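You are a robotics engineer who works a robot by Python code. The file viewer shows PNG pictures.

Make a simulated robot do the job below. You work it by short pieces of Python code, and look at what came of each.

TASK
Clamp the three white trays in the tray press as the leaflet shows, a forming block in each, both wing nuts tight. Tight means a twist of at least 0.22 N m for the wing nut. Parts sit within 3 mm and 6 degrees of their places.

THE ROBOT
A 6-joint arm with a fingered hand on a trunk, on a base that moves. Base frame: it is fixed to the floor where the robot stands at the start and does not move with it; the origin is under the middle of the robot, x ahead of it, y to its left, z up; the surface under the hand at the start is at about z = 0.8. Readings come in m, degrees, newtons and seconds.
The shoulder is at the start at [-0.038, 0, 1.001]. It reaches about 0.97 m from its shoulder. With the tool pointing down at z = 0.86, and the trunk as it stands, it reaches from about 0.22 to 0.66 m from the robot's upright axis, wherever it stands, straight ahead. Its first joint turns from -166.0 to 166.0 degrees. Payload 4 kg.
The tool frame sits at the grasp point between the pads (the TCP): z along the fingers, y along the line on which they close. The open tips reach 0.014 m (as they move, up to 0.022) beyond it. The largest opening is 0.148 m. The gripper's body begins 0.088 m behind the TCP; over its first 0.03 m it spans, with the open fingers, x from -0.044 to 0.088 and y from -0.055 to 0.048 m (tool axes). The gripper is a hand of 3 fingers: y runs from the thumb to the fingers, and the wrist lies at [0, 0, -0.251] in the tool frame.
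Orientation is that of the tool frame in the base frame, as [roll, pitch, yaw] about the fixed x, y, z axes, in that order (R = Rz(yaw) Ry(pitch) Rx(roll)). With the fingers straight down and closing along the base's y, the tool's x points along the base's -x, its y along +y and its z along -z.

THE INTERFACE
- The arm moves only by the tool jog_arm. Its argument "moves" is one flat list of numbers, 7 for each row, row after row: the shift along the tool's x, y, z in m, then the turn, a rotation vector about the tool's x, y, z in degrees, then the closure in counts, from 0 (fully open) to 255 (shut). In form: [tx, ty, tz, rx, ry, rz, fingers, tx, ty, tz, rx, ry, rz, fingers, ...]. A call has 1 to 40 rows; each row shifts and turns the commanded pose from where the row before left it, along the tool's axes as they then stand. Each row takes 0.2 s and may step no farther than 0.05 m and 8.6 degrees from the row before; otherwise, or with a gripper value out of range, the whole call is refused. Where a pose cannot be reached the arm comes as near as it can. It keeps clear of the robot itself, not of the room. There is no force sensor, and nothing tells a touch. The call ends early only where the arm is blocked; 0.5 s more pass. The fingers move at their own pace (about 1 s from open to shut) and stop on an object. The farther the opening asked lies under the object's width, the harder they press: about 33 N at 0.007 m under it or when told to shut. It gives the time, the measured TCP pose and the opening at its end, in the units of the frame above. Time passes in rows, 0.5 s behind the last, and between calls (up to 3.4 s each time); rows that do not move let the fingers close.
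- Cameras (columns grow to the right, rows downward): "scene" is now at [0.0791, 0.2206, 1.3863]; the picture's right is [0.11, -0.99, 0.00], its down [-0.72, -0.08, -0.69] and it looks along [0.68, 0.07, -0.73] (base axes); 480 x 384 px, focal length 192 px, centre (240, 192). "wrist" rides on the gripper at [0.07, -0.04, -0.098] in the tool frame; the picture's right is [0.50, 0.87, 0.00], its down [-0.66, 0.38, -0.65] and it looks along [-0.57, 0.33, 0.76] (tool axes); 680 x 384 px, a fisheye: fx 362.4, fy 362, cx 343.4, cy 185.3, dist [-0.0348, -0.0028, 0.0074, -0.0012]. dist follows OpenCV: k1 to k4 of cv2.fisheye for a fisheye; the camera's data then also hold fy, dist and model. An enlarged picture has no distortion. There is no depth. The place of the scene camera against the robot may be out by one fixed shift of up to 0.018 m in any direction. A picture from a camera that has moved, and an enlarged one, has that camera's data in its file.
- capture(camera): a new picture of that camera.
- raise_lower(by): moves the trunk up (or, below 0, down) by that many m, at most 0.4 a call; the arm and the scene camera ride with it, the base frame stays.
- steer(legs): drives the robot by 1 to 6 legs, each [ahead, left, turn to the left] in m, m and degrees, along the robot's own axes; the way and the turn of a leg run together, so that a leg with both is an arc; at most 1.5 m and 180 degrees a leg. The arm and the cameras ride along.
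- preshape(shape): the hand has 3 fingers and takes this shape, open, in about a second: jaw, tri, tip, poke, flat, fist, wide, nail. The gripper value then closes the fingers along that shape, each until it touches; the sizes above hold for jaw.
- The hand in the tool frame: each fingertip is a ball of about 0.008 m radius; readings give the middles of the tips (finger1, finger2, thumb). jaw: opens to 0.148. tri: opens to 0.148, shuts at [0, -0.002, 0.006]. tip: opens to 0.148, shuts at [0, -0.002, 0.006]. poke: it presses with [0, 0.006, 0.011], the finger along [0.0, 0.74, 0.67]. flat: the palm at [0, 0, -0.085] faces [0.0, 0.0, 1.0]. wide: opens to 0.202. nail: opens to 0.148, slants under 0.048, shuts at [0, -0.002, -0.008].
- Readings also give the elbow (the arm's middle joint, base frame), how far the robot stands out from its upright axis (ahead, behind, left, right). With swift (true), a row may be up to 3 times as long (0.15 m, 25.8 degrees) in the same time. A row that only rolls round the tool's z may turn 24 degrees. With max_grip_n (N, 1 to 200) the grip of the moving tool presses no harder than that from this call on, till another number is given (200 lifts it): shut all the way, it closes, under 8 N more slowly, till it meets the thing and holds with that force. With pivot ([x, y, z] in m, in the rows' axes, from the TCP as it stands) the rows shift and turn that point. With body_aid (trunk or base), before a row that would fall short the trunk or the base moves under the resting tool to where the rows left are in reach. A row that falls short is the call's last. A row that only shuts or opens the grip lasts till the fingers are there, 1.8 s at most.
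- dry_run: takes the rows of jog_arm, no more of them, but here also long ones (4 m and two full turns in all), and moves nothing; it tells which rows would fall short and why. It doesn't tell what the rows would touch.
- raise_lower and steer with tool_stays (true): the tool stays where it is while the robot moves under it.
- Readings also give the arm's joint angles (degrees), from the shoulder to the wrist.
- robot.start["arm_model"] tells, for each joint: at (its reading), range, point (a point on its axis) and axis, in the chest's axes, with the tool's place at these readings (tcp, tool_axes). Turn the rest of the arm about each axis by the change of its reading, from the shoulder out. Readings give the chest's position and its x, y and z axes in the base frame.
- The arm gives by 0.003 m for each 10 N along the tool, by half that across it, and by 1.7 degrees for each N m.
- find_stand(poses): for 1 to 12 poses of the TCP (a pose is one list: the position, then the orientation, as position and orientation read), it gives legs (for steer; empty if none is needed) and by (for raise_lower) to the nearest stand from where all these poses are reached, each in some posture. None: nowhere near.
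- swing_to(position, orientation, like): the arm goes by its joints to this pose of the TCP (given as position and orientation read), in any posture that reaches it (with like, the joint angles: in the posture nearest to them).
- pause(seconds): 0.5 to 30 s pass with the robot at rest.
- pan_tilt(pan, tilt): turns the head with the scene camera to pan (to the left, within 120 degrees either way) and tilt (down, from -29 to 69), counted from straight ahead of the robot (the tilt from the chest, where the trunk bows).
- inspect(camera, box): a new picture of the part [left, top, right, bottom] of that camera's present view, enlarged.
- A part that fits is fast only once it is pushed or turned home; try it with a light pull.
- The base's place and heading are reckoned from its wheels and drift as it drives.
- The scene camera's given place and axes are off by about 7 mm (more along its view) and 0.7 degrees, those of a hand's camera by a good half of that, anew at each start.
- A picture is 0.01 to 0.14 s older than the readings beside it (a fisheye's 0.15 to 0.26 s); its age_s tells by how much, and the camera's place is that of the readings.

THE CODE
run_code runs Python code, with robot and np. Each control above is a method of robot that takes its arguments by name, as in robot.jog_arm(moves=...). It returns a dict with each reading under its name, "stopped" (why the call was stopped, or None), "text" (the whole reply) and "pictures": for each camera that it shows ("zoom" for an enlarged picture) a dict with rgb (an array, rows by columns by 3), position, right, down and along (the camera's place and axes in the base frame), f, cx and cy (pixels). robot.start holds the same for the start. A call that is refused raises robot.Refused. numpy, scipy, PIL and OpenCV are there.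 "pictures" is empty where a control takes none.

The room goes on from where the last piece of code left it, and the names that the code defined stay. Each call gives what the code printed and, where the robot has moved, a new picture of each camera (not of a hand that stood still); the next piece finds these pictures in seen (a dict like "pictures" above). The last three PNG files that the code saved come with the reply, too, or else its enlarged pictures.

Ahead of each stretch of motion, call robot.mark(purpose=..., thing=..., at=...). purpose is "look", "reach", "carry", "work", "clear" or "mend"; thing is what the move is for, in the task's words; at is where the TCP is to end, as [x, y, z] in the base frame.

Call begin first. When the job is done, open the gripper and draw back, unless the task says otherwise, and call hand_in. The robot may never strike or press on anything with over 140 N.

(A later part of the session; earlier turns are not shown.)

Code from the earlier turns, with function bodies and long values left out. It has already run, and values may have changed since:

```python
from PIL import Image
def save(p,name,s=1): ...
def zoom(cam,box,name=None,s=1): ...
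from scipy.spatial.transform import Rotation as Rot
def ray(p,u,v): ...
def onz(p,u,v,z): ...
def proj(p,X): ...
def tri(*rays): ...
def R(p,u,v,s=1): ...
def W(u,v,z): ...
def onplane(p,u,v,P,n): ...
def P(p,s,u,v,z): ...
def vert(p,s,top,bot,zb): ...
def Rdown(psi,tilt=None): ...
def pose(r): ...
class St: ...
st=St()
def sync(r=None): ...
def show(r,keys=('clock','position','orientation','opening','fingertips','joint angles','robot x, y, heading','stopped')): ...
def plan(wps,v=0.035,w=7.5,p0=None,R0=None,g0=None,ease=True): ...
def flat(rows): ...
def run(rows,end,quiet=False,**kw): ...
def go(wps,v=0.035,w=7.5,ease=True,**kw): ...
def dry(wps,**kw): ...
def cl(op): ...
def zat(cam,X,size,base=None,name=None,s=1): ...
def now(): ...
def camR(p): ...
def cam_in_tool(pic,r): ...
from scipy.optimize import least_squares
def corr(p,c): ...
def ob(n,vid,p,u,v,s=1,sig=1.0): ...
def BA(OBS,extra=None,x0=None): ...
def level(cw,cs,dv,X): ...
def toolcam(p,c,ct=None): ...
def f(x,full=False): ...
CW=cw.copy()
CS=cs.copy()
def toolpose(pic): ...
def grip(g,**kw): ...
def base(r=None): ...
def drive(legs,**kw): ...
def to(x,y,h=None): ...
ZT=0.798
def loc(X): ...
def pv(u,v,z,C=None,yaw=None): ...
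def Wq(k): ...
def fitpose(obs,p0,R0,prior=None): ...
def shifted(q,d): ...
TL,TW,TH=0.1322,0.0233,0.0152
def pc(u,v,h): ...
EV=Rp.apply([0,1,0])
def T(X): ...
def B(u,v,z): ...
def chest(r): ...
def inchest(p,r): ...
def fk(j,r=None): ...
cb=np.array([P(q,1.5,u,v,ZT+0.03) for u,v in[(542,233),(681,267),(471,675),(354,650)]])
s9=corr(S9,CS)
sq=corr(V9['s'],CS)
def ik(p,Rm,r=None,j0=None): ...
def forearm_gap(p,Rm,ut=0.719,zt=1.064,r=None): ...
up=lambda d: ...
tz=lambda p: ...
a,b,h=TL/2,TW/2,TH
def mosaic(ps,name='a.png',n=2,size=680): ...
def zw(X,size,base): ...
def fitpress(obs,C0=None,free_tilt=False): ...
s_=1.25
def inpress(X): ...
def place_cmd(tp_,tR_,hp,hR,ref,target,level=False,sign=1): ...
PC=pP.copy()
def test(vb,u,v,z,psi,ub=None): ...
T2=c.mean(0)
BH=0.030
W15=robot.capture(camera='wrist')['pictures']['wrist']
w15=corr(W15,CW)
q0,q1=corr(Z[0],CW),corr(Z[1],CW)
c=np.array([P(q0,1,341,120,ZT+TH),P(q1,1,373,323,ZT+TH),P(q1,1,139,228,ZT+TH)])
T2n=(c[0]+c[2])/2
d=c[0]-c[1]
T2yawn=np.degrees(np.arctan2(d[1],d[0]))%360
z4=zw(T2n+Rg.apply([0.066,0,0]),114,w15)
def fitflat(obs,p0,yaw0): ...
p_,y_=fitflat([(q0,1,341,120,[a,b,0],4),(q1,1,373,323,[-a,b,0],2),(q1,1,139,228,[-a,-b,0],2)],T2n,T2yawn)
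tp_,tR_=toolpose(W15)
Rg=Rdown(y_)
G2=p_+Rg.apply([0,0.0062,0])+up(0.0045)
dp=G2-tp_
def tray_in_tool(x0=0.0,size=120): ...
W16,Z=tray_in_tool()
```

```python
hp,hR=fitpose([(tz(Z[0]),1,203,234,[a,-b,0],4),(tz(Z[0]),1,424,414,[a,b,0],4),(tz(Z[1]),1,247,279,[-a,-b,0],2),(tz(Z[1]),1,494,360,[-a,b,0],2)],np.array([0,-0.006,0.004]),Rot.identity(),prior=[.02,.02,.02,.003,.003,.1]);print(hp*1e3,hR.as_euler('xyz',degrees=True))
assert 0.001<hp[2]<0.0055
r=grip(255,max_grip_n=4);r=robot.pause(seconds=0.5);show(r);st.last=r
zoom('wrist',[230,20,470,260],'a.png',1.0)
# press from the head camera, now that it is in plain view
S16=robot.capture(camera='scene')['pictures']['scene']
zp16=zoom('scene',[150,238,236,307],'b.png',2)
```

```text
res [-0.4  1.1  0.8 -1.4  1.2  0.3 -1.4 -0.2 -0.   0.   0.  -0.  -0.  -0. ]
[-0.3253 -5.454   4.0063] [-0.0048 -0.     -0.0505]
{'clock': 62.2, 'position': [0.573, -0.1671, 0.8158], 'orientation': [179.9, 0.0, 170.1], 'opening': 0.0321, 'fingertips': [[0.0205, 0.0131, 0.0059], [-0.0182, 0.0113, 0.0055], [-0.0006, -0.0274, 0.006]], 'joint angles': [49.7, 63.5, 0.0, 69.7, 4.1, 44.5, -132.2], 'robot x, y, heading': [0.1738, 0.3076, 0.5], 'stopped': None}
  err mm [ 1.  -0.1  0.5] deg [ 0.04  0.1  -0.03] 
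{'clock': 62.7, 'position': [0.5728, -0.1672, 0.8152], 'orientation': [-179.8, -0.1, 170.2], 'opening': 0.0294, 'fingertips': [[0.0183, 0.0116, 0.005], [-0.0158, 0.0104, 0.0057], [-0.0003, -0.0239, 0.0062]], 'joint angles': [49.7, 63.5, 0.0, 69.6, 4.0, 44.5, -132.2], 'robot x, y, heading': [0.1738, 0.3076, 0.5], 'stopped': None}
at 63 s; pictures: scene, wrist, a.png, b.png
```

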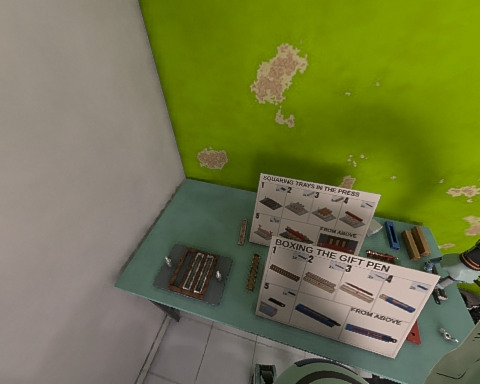

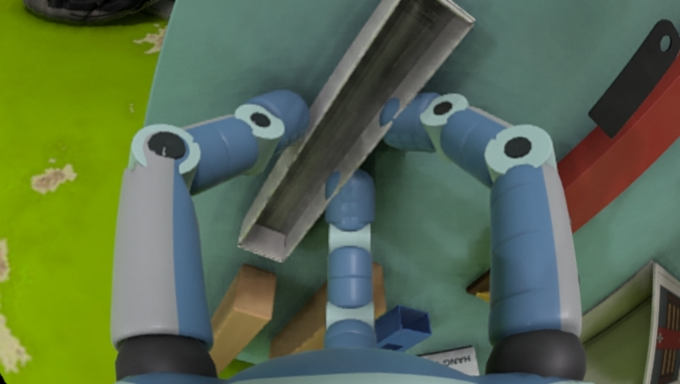

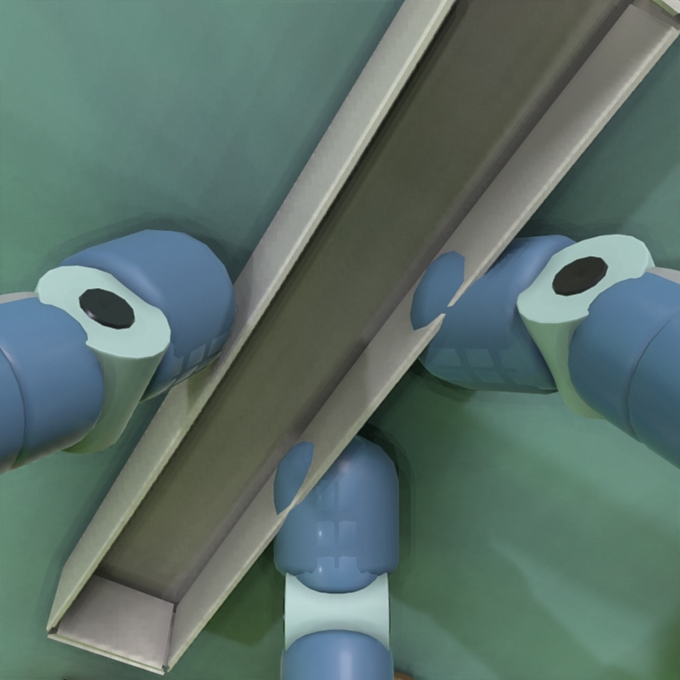

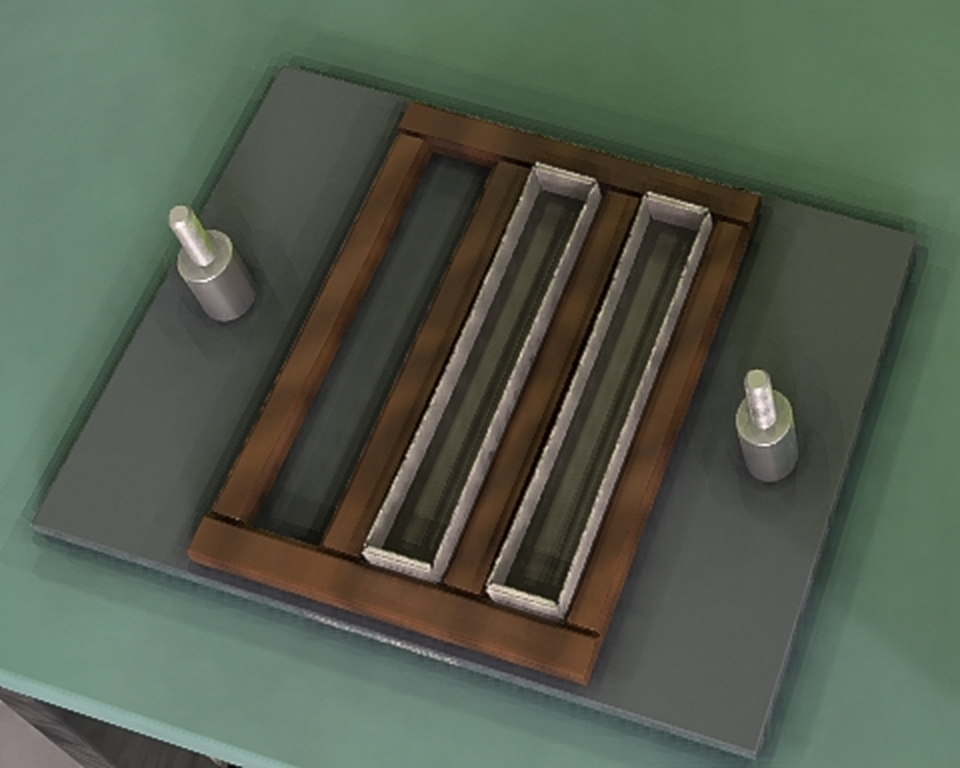

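```python
q=corr(zp16,CS)
pl=np.array([P(q,2,*a_,0.804) for a_ in [(282,68),(916,236),(755,752),(31,525)]]);print(np.linalg.norm(pl-np.roll(pl,1,0),axis=1))
Cn=pl.mean(0);ev=(pl[0]+pl[3]-pl[1]-pl[2]);yawn=np.degrees(np.arctan2(ev[1],ev[0]))-90;print(T(Cn),T(PC),yawn)
PC=Cn.copy();PYAW=yawn
robot.mark(purpose='carry',thing='white tray',at=list(pv(0,0.048,0.833)))
Rp180=Rdown(PYAW+180)
r=go([(st.p+up(0.03),None,None,0.014),(B(0.585,-0.07,0.98),None,None),(B(0.575,0.0,1.10),None,None),(B(0.56,0.12,1.135),None,None),(B(0.52,0.54,1.135),Rp180,None),(B(0.46,0.70,1.09),None,None),(pv(0.005,0.045,0.94),None,None),(pv(0,0.048,0.85),None,None,0.022)],v=0.042)
W17=robot.capture(camera='wrist')['pictures']['wrist'];w17=corr(W17,CW)
Z=[zw(pv(-0.066,0.04,0.82),200,w17),zw(pv(0.066,0.04,0.825),130,w17)]
mosaic(Z,size=850)
```

```text
[0.1681 0.2488 0.1682 0.2482]
[0.3827 0.7898 0.804 ] [0.3824 0.7874 0.8052] -8.107919572302578
{'clock': 70.6, 'position': [0.5008, 0.7712, 0.8468], 'orientation': [-179.8, -0.2, 171.9], 'opening': 0.0302, 'fingertips': [[0.0183, 0.0098, 0.0054], [-0.0161, 0.0095, 0.0055], [-0.0003, -0.0248, 0.0056]], 'joint angles': [-53.3, 53.3, 0.0, 86.7, -5.0, 38.0, -24.3], 'robot x, y, heading': [0.1738, 0.3076, 0.5], 'stopped': None}
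  err mm [ 0.1 -1.8 -3.2] deg [-0.17  0.23  0.01]
at 71 s; pictures: scene, wrist, a.png
```

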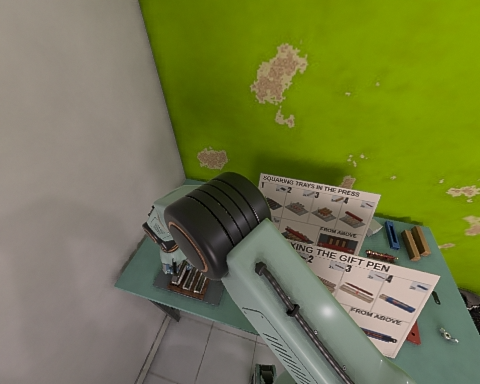

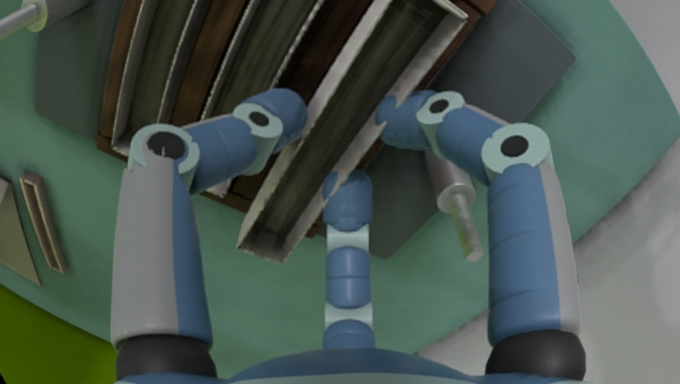

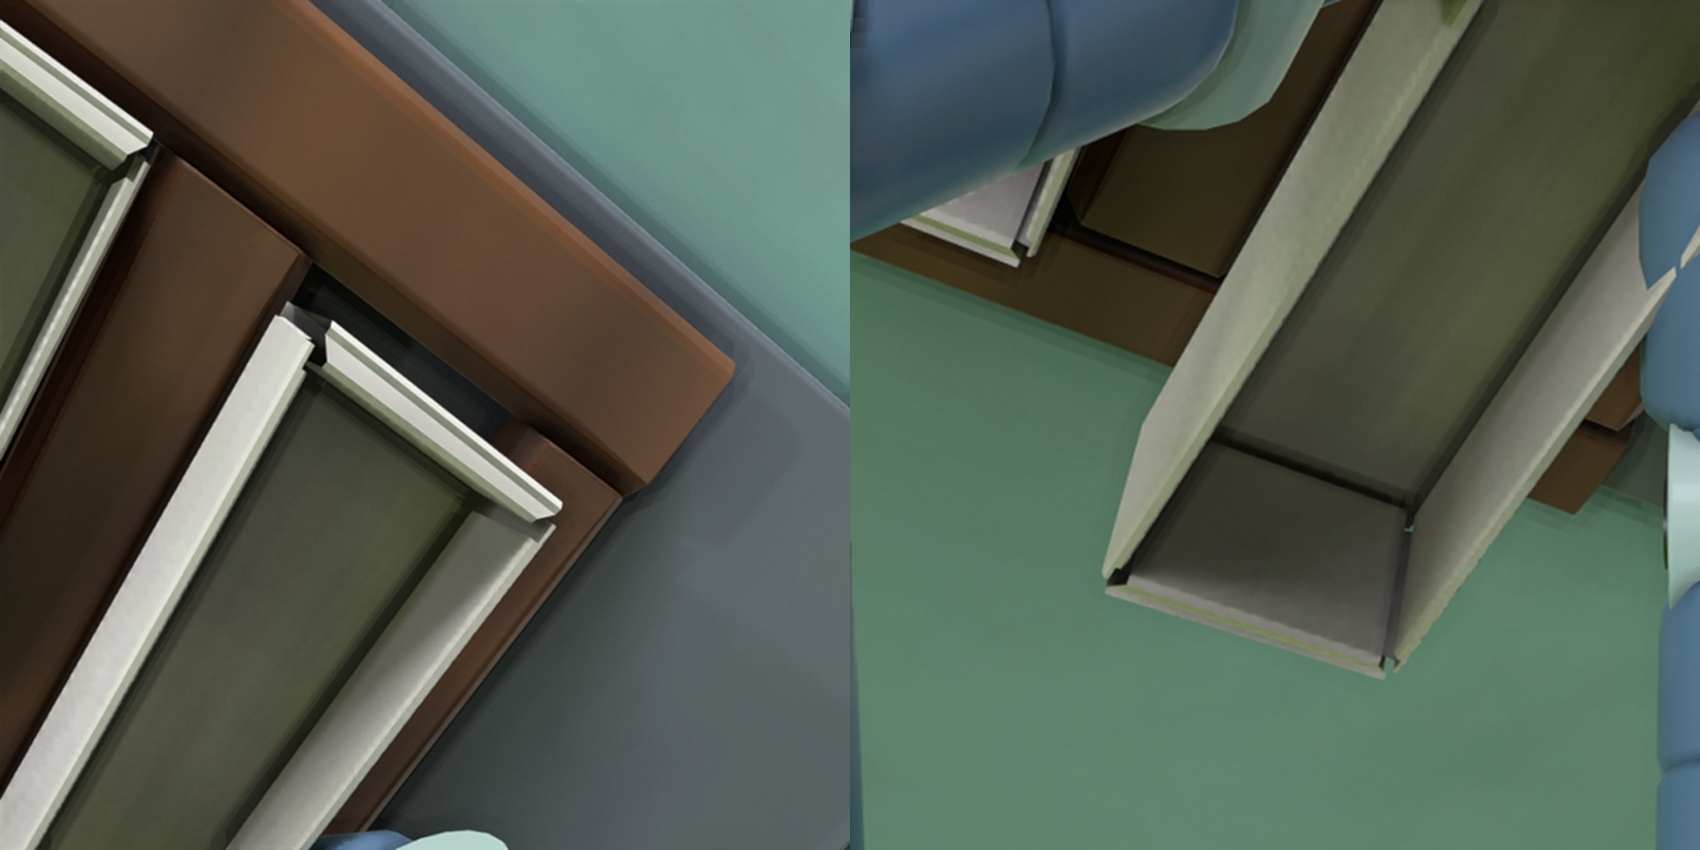

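```python
q0,q1=corr(Z[0],CW),corr(Z[1],CW)
obs=[(q0,s_,314,263,[-66.7,29.3,5],3),(q0,s_,182,160,[-66.7,15,9],3),(q0,s_,530,425,[-66.7,56.8,9],3),(q0,s_,733,371,[-79.5,67.4,9],4),
(q1,s_,232,225,[66.7,15,9],3),(q1,s_,368,279,[66.7,26.8,9],3),(q1,s_,723,514,[79.5,67.4,9],4),
(w17,1,575,59,[-84,123.8,0],1.5),(w17,1,384,259,[84,123.8,0],1.5),(w17,1,35,111,[84,-123.8,0],1.5)]
pP,pR=fitpress(obs)
obs=[(tz(Z[1]),s_,250,586,[-a,-b,0],3),(tz(Z[1]),s_,542,680,[-a,b,0],3),(tz(Z[0]),s_,327,319,[a,-b,0],5),(tz(Z[0]),s_,565,512,[a,b,0],5),(tz(Z[0]),s_,283,305,[a-.0005,-b+.0005,h],6),(tz(Z[1]),s_,292,428,[-a+.0005,-b+.0005,h],6)]
hp,hR=fitpose(obs,hp,hR);print(hp*1e3,hR.as_euler('xyz',degrees=True))
tp_,tR_=toolpose(W17)
for m in [[a,0,h],[-a,0,h]]: print(m,inpress(tp_+tR_.apply(hp+hR.apply(m))))
print('TCP',inpress(tp_))
pn,Rn=place_cmd(tp_,tR_,hp,hR,[0,0,h],[0,41.8,9.8],sign=-1)
```

```text
res [-1.9 -0.8 -1.2  0.2  4.1  4.  -0.8 -0.7 -0.2 -0.9 -0.8 -1.7  0.1 -0.1  0.8 -1.7  2.3  0.8 -0.3  1.2  0.1  0.1 -0.2 -0.2 -0.8  0. ]
press [0.4954 0.7284 0.8034] [-0.0115 -0.0894 -8.0182]
res [-0.2  0.3 -0.3 -0.6 -0.6  0.5  0.4 -0.8  0.8  0.3  0.6  0.8]
[-1.7739 -7.2156  2.7242] [ 1.1243 -1.0476  0.3432]
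[0.0661, 0, 0.0152] [-63.6739  37.3944  25.5341]
[-0.0661, 0, 0.0152] [68.5113 36.387  27.2379]
TCP [ 0.4784 44.4597 44.2944]
shift mm [ -2.5   4.9 -16.6] turn [0.   0.   0.44]
at 71 s; pictures: none, as the robot has not moved
```

```python
PC=pP.copy();PYAW=pR.as_euler('xyz',degrees=True)[2]
pn=pn+up(0.0005)
r=go([(pn+up(0.007),Rn,None,0.008),(pn,None,None,0.005)])
W18=robot.capture(camera='wrist')['pictures']['wrist'];w18=corr(W18,CW);print('TCP',inpress(toolpose(W18)[0]))
Z=[zw(pv(-0.066,0.04,0.812),200,w18),zw(pv(0.066,0.035,0.815),140,w18)]
mosaic(Z,size=850)
```

```text
{'clock': 71.6, 'position': [0.5, 0.7757, 0.8338], 'orientation': [-179.8, -0.1, 172.3], 'opening': 0.0305, 'fingertips': [[0.0187, 0.0109, 0.0049], [-0.0161, 0.0095, 0.0055], [-0.0003, -0.0248, 0.0056]], 'joint angles': [-53.7, 55.3, 0.0, 85.5, -5.1, 37.3, -24.2], 'robot x, y, heading': [0.1738, 0.3076, 0.5], 'stopped': None}
  err mm [ 1.  -2.4 -0.1] deg [-0.18  0.13 -0.03] 
TCP [-2.4444 50.4494 30.0528]
at 72 s; pictures: scene, wrist, a.png
```

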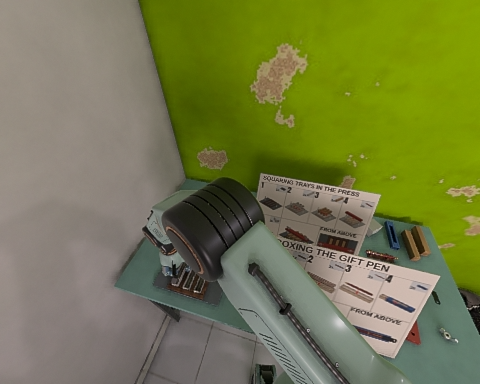

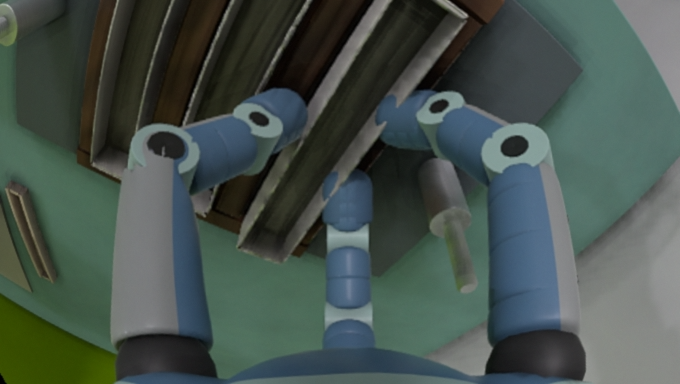

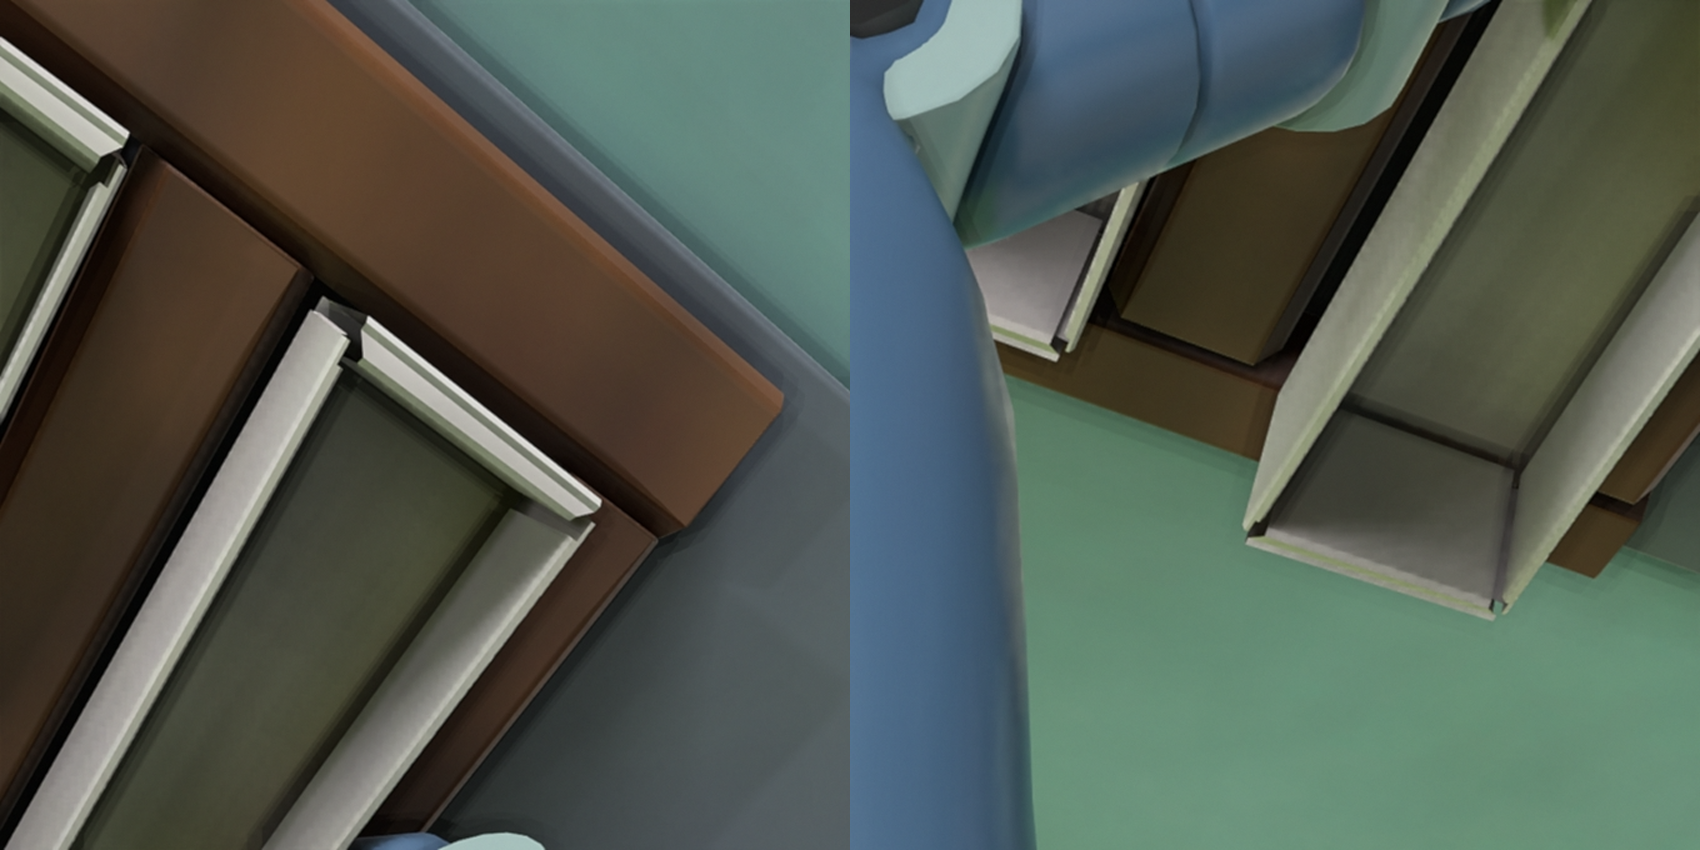

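```python
q0,q1=corr(Z[0],CW),corr(Z[1],CW)
obs=[(q0,s_,315,279,[-66.7,29.3,5],3),(q0,s_,162,158,[-66.7,15,9],3),(q0,s_,782,404,[-79.5,67.4,9],4),
(q1,s_,271,318,[66.7,15,9],3),(q1,s_,402,364,[66.7,26.8,9],3),(q1,s_,745,578,[79.5,67.4,9],4),
(w18,1,582,71,[-84,123.8,0],1.5),(w18,1,378,277,[84,123.8,0],1.5),(w18,1,17,122,[84,-123.8,0],1.5)]
pP,pR=fitpress(obs);tp_,tR_=toolpose(W18)
e=np.array([inpress(tp_+tR_.apply(hp+hR.apply(m))) for m in [[a,0,h],[-a,0,h]]]);print(e)
assert abs(e[:,0].mean())<1.6 and np.abs(e[:,1]-41.8).max()<1.6
robot.mark(purpose='clear',thing='white tray',at=list(st.p+up(0.06)))
r=grip(cl(0.041))
r=go([(st.p+up(0.012),None,None,0.008),(st.p+up(0.06),None,None,0.025)])
W19=robot.capture(camera='wrist')['pictures']['wrist'];w19=corr(W19,CW)
Z=[zw(pv(-0.066,0.02,0.815),200,w19),zw(pv(0.066,0.02,0.82),130,w19)]
mosaic(Z,size=680)
```

```text
res [-0.6 -0.7  0.8  1.6  0.2 -0.3  0.  -0.8 -0.7 -0.6 -0.4  0.2  1.2 -0.9  0.7  0.7 -0.7  1.2  0.   0.1  0.   0.1 -0.  -0. ]
press [0.4955 0.73   0.8035] [ 0.0133 -0.0038 -8.026 ]
[[-66.3928  41.1366  11.0136]
 [ 65.7894  41.5258  13.1455]]
{'clock': 72.9, 'position': [0.4994, 0.7766, 0.834], 'orientation': [-179.8, -0.1, 172.3], 'opening': 0.0408, 'fingertips': [[0.0219, 0.0121, 0.0049], [-0.0204, 0.0116, 0.0052], [-0.0008, -0.03, 0.0062]], 'joint angles': [-53.7, 55.3, 0.0, 85.6, -5.1, 37.2, -24.2], 'robot x, y, heading': [0.1738, 0.3076, 0.5], 'stopped': None}
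  err mm [ 0.4 -1.5  0.1] deg [-0.18  0.13 -0.03] 
{'clock': 74.3, 'position': [0.4984, 0.7774, 0.8913], 'orientation': [-179.8, -0.2, 172.3], 'opening': 0.0416, 'fingertips': [[0.0235, 0.0137, 0.0061], [-0.0246, 0.014, 0.006], [-0.0005, -0.0284, 0.006]], 'joint angles': [-54.1, 48.8, 0.0, 87.4, -4.6, 41.9, -24.5], 'robot x, y, heading': [0.1738, 0.3076, 0.5], 'stopped': None}
  err mm [-0.6 -0.7 -2.6] deg [-0.17  0.22 -0.03]
at 74 s; pictures: scene, wrist, a.png
```

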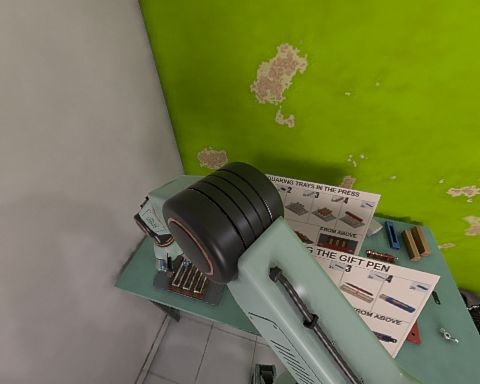

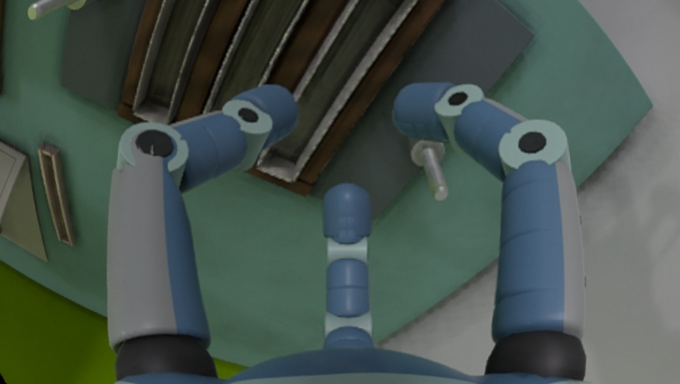

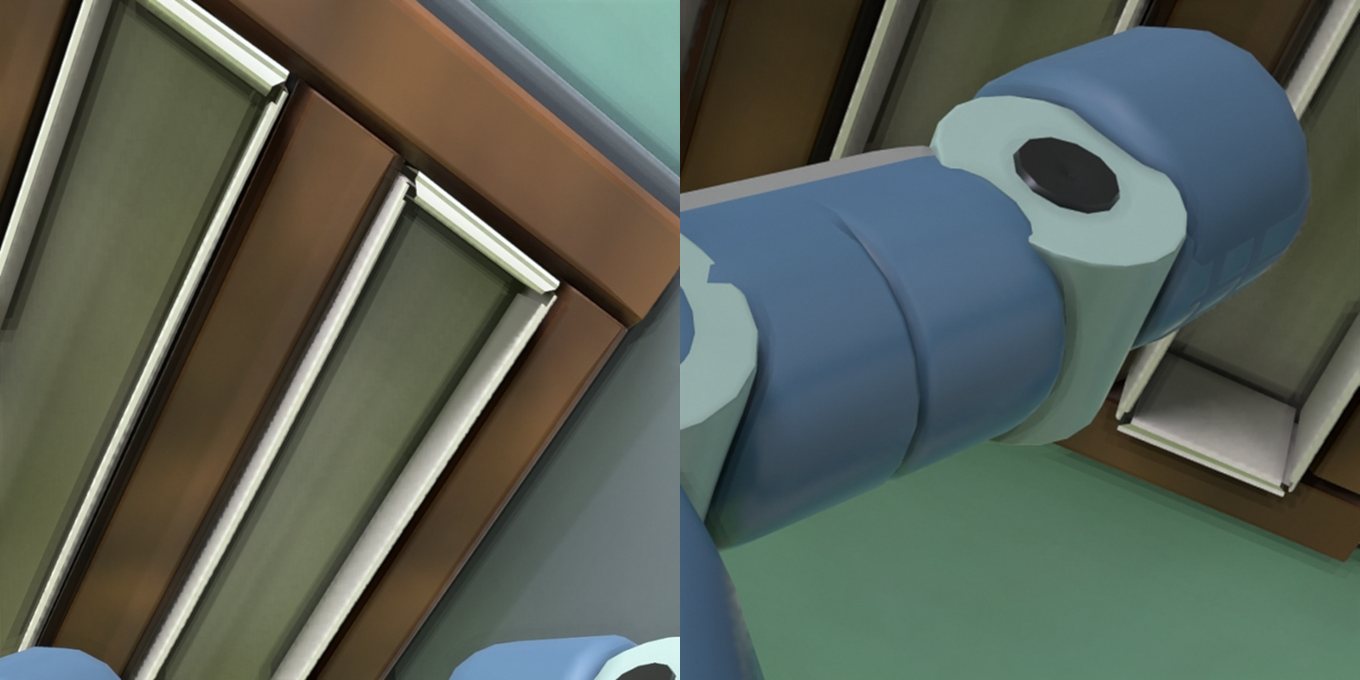

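```python
s16=corr(S16,CS);Image.fromarray(S16['rgb'][160:260,240:400].astype(np.uint8)).resize((1280,800),Image.BICUBIC).save('a.png')
print('S9 TL',T(P(sq,2.5,986,575,1.064)),'S9 raw',T(onz(s9,319.8,182.7,1.064)),T(onz(s9,452.5,206,1.064)))
print('S16',T(onz(s16,260.7,172.8,1.064)),T(onz(s16,381.5,195.5,1.064)))
B3=cb.mean(0);d=cb[0]+cb[1]-cb[2]-cb[3];B3yaw=np.degrees(np.arctan2(d[1],d[0]));print(T(B3),B3yaw)
Rg=Rdown(B3yaw);G=B3+Rg.apply([0,0.006,0])+up(0.0045)+0.004*EV;print(T(G),forearm_gap(G,Rg))
st.g=cl(0.052)
wp=[(B(0.42,0.80,1.0),Rdown(160),None),(B(0.55,0.62,1.125),Rdown(120),None),(B(0.72,0.44,1.12),Rg,None),(B(0.787,0.39,1.09),None,None)]
dry(wp+[(B(0.808,0.375,1.04),None,None),(G,None,None)])
```

```text
S9 TL [0.7084 0.6193 1.064 ] S9 raw [0.7079 0.6214 1.064 ] [0.7102 0.2091 1.064 ]
S16 [0.7091 0.6206 1.064 ] [0.7057 0.2052 1.064 ]
[0.8034 0.3653 0.828 ] 86.49333383675271
[0.8094 0.3699 0.8325] (array([ 5.5, 71.9,  0. , 44.3,  0.4, 59.9, -1.7]), np.float64(0.0), 0.062, array([0.809, 0.37 , 1.083]))
29 every row is in reach
fingertips at the last pose, as now bent (base frame): [[0.871, 0.27, 0.825], [0.868, 0.221, 0.825], [0.827, 0.249, 0.825]]
at 74 s; pictures: scene, wrist, a.png
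```

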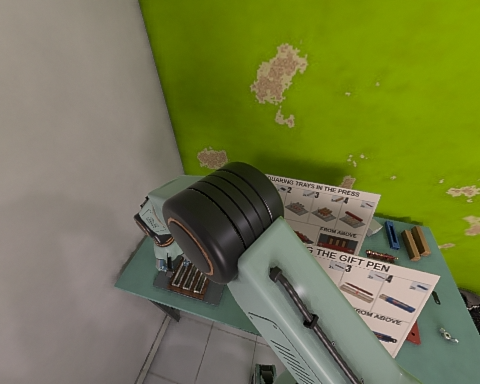

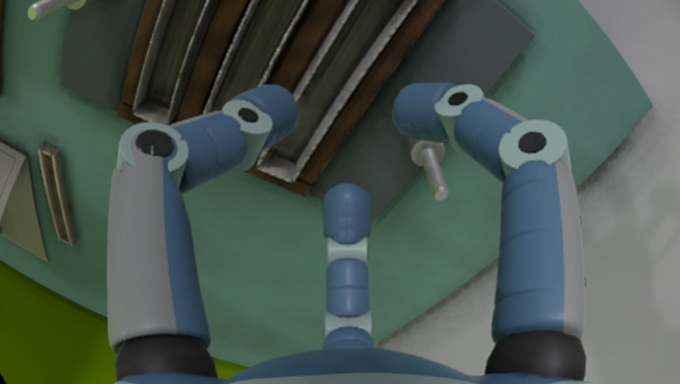

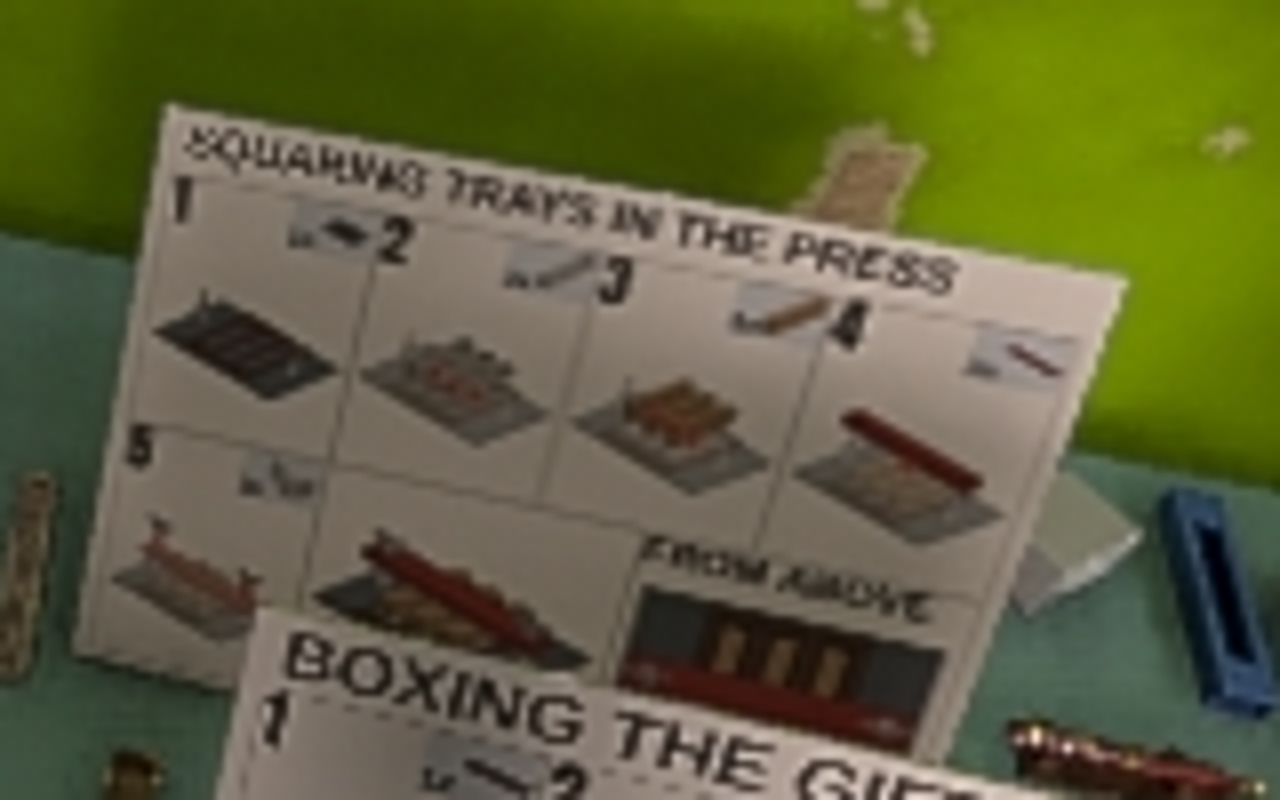

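```python
G=B3+Rg.apply([0,0.006,0])+up(0.0045);
robot.mark(purpose='reach',thing='forming block',at=list(G))
r=go(wp+[(B(0.811,0.372,1.045),None,None,0.025),(B(0.811,0.367,0.95),None,None,0.03),(G+up(0.04),None,None,0.025)],v=0.04)
W20=robot.capture(camera='wrist')['pictures']['wrist'];w20=corr(W20,CW)
Z=[zw(B3+Rg.apply([0.064,0,0.008]),170,w20),zw(B3+Rg.apply([-0.064,0,0.008]),114,w20)];mosaic(Z,size=850)
```

```text
{'clock': 80.4, 'position': [0.8562, 0.2434, 0.8711], 'orientation': [-179.9, 0.1, 86.5], 'opening': 0.0525, 'fingertips': [[0.0289, 0.017, 0.005], [-0.0301, 0.0163, 0.0057], [-0.0001, -0.0344, 0.0058]], 'joint angles': [5.9, 68.4, 0.0, 45.1, 0.3, 62.8, -2.2], 'robot x, y, heading': [0.1738, 0.3076, 0.5], 'stopped': None}
  err mm [ 2.1 -0.3 -1.4] deg [-0.09  0.11  0.01]
at 80 s; pictures: scene, wrist, a.png
```

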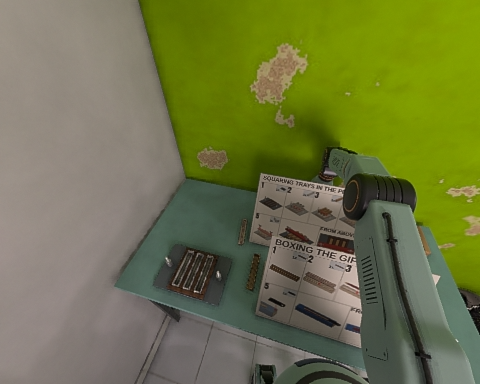

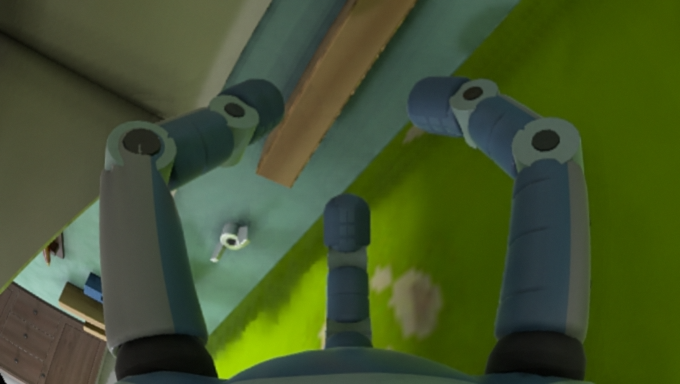

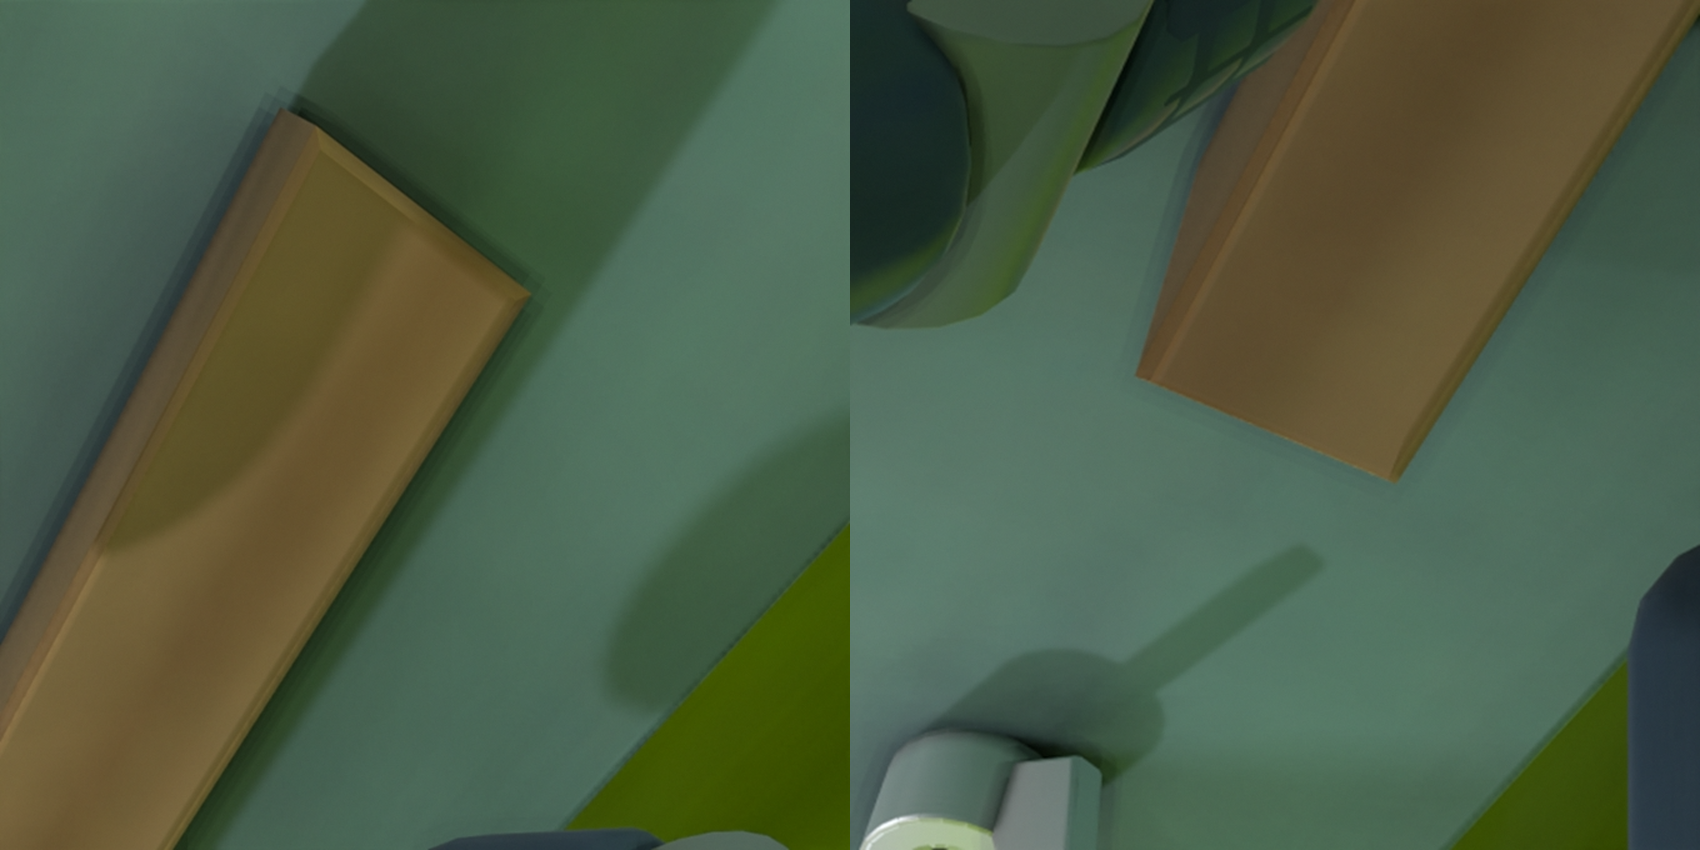

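```python
q0,q1=corr(Z[0],CW),corr(Z[1],CW)
c=np.array([P(q0,s_,315,126,ZT+0.0288),P(q0,s_,530,295,ZT+0.0288),P(q1,s_,546,483,ZT+0.0288),P(q1,s_,286,375,ZT+0.0288)]);print(T(c),np.linalg.norm(c-np.roll(c,1,0),axis=1))
print(vert(q0,s_,(315,126),(283,109),ZT+0.0012))
Bc=c.mean(0);d=c[0]+c[1]-c[2]-c[3];y_=np.degrees(np.arctan2(d[1],d[0]));print(T(Bc),y_)
tp_,tR_=toolpose(W20);print(T(tp_),T(pose(st.last)[0]),T(st.p))
V20={'nut2':zw(B(0.812,0.215,0.81),114,w20)};save(V20['nut2'],'a.png',1.2)
```

```text
[[0.7842 0.4315 0.8268]
 [0.805  0.4331 0.8268]
 [0.8154 0.307  0.8268]
 [0.7948 0.3054 0.8268]] [0.1265 0.0209 0.1266 0.0207]
(np.float64(0.024586052104245026), np.float64(2.088493654641671e-05))
[0.7998 0.3693 0.8268] 86.37254226834638
[0.8112 0.3648 0.8706] [0.8115 0.3659 0.8711] [0.8094 0.3659 0.8725]
at 80 s; pictures: a.png
```

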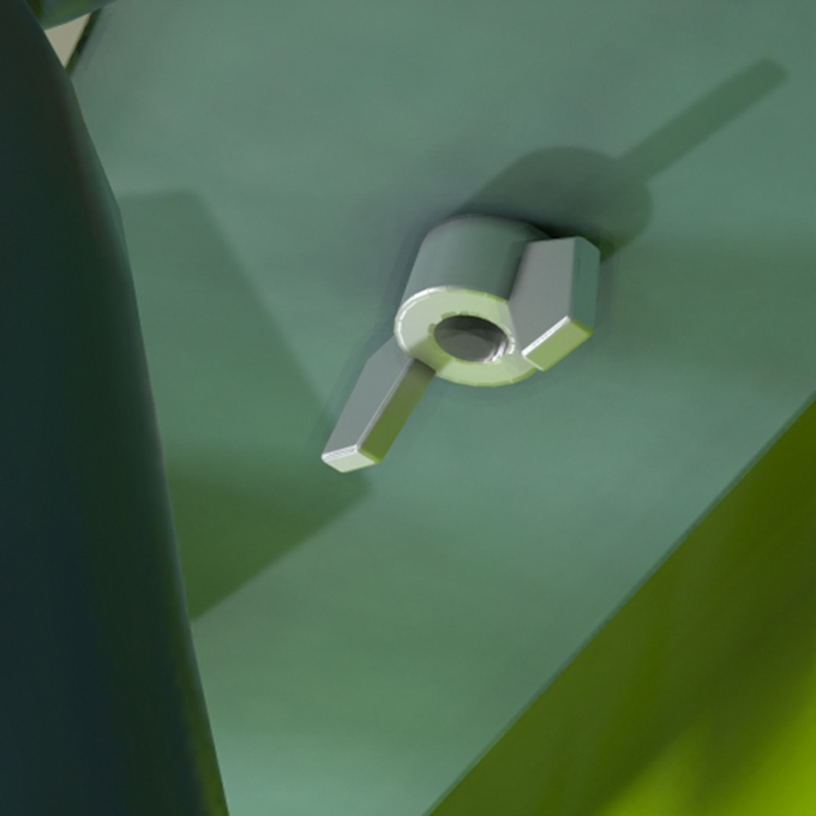

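```python
Rg=Rdown(y_);G=Bc+Rg.apply([0,0.0062,0]);G[2]=0.8318;dp=G-tp_
r=go([(st.p+dp+up(0.024),Rg*tR_.inv()*st.R,None,0.014),(st.p+dp,None,None,0.012)])
r=grip(255,max_grip_n=7);r=robot.pause(seconds=0.5);show(r);st.last=r
def blk_in_tool(x0=0.0):
    Wn=robot.capture(camera='wrist')['pictures']['wrist'];wt=toolcam(Wn,CW)
    Zs=[zw([x0+0.063,-0.006,0.008],150,wt),zw([x0-0.063,-0.006,0.01],114,wt)];mosaic(Zs,size=680);return Wn,Zs
W21,Z=blk_in_tool()
```

```text
{'clock': 81.6, 'position': [0.8513, 0.2482, 0.8322], 'orientation': [179.8, 0.0, 86.6], 'opening': 0.0525, 'fingertips': [[0.0289, 0.017, 0.005], [-0.0301, 0.0163, 0.0057], [-0.0001, -0.0344, 0.0058]], 'joint angles': [5.5, 70.9, 0.0, 46.8, 0.5, 58.3, -1.8], 'robot x, y, heading': [0.1738, 0.3076, 0.5], 'stopped': None}
  err mm [ 1.5 -1.1 -1.5] deg [-0.18  0.06  0.31] 
{'clock': 83.1, 'position': [0.8513, 0.2481, 0.8325], 'orientation': [179.7, 0.0, 86.6], 'opening': 0.0279, 'fingertips': [[0.0159, 0.0103, 0.0054], [-0.0186, 0.0107, 0.0062], [-0.0005, -0.0252, 0.006]], 'joint angles': [5.5, 70.8, 0.0, 46.8, 0.5, 58.2, -1.8], 'robot x, y, heading': [0.1738, 0.3076, 0.5], 'stopped': None}
  err mm [ 1.5 -1.2 -1.2] deg [-0.19 -0.04  0.31] 
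{'clock': 83.6, 'position': [0.8513, 0.2481, 0.8326], 'orientation': [179.7, 0.0, 86.6], 'opening': 0.0239, 'fingertips': [[0.0116, 0.0079, 0.0067], [-0.0172, 0.0105, 0.0063], [0.0004, -0.0256, 0.0073]], 'joint angles': [5.5, 70.8, 0.0, 46.8, 0.5, 58.2, -1.8], 'robot x, y, heading': [0.1738, 0.3076, 0.5], 'stopped': None}
at 84 s; pictures: scene, wrist, a.png
```

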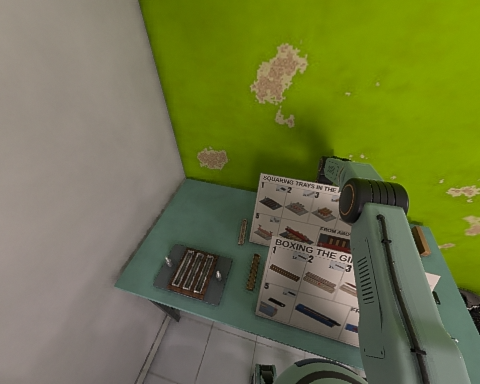

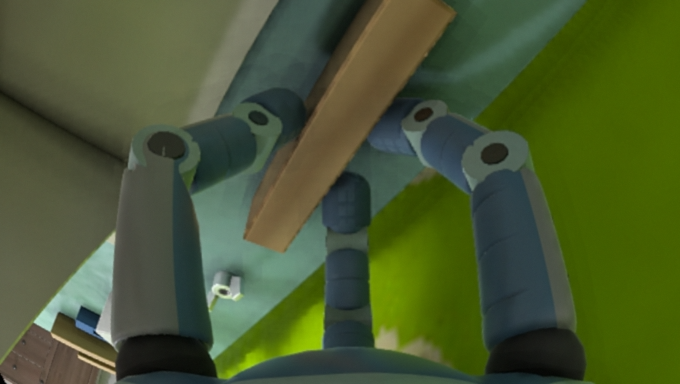

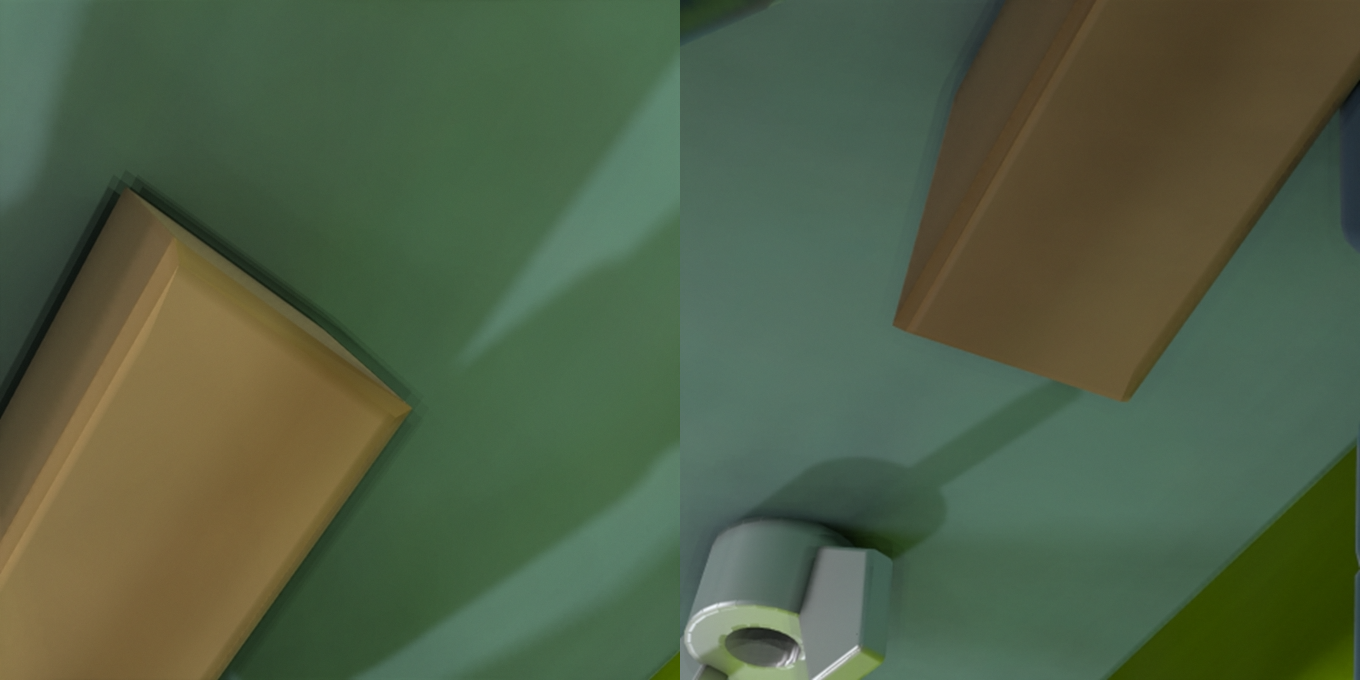

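```python
def fitblk(obs,p0,R0,free=True):
    """obs: picture, scale, u, v, (sx, sy, bottom?), sigma; gives pose of the top outer corners' middle, and dims"""
    def f(x):
        Rr=Rot.from_rotvec(x[3:6])*R0;r=[]
        for q,s,u,v,m,sg in obs: r.append((proj(q,p0+x[:3]+Rr.apply([m[0]*BA_,m[1]*(BB_+x[6]),m[2]*(BHB+x[7])]))[0]-[u/s,v/s])/sg)
        r.append(x[6:]/(0.001 if free else 1e-5));r.append(x[3:5]/0.03);return np.concatenate(r)
    s=least_squares(f,np.zeros(8),x_scale=1e-3);print('res',np.round(s.fun,1),'dims',BB_+s.x[6],BHB+s.x[7])
    p,Rr=p0+s.x[:3],Rot.from_rotvec(s.x[3:6])*R0;print(p*1e3,Rr.as_euler('xyz',degrees=True));return p,Rr
BA_,BB_,BHB=0.06325,0.0104,0.026
hp,hR=fitblk([(tz(Z[0]),1,175,233,(1,-1,0),3),(tz(Z[0]),1,411,408,(1,1,0),2),(tz(Z[0]),1,127,189,(1,-1,1),2),(tz(Z[0]),1,330,333,(1,1,1),6),(tz(Z[1]),1,213,324,(-1,-1,0),2),(tz(Z[1]),1,449,400,(-1,1,0),3),(tz(Z[1]),1,277,95,(-1,-1,1),5)],np.array([0,-0.007,0.005]),Rot.identity())
robot.mark(purpose='carry',thing='forming block',at=list(pv(0,-0.049,0.839)))
Rp0=Rdown(PYAW)
r=go([(st.p+up(0.02),None,None,0.012),(B(0.809,0.37,0.95),None,None,0.035),(B(0.809,0.372,1.045),None,None,0.035),(B(0.787,0.39,1.10),None,None,0.03),(B(0.73,0.44,1.135),None,None),(B(0.54,0.60,1.135),Rdown(35),None),(B(0.44,0.72,1.06),Rdown(0),None),(pv(0.003,-0.047,0.94),Rp0,None),(pv(0,-0.049,0.864),None,None,0.022)],v=0.04,max_grip_n=10)
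W22=robot.capture(camera='wrist')['pictures']['wrist'];w22=corr(W22,CW)
Z=[zw(pv(0.064,-0.042,0.825),150,w22),zw(pv(-0.064,-0.04,0.83),130,w22)];mosaic(Z,size=850)
```

```text
res [-0.4  0.9  0.5 -0.5  0.1 -0.1 -0.7 -0.1 -0.  -0.6  0.   0.4 -0.3  0.7  0.   0.9 -0.1 -0. ] dims 0.01043190146586862 0.02689844144060001
[-0.3282 -8.3012  5.1253] [-0.1086 -0.0698 -0.5214]
{'clock': 90.2, 'position': [0.4882, 0.6788, 0.8614], 'orientation': [179.9, 0.3, -8.0], 'opening': 0.024, 'fingertips': [[0.0064, 0.007, 0.0042], [-0.011, 0.0062, 0.0025], [-0.0002, -0.0251, 0.0058]], 'joint angles': [-48.1, 43.6, 0.0, 106.2, -5.8, 27.8, 151.7], 'robot x, y, heading': [0.1738, 0.3076, 0.5], 'stopped': None}
  err mm [-0.4 -1.1 -2.6] deg [-0.06  0.31  0.02]
at 90 s; pictures: scene, wrist, a.png
```

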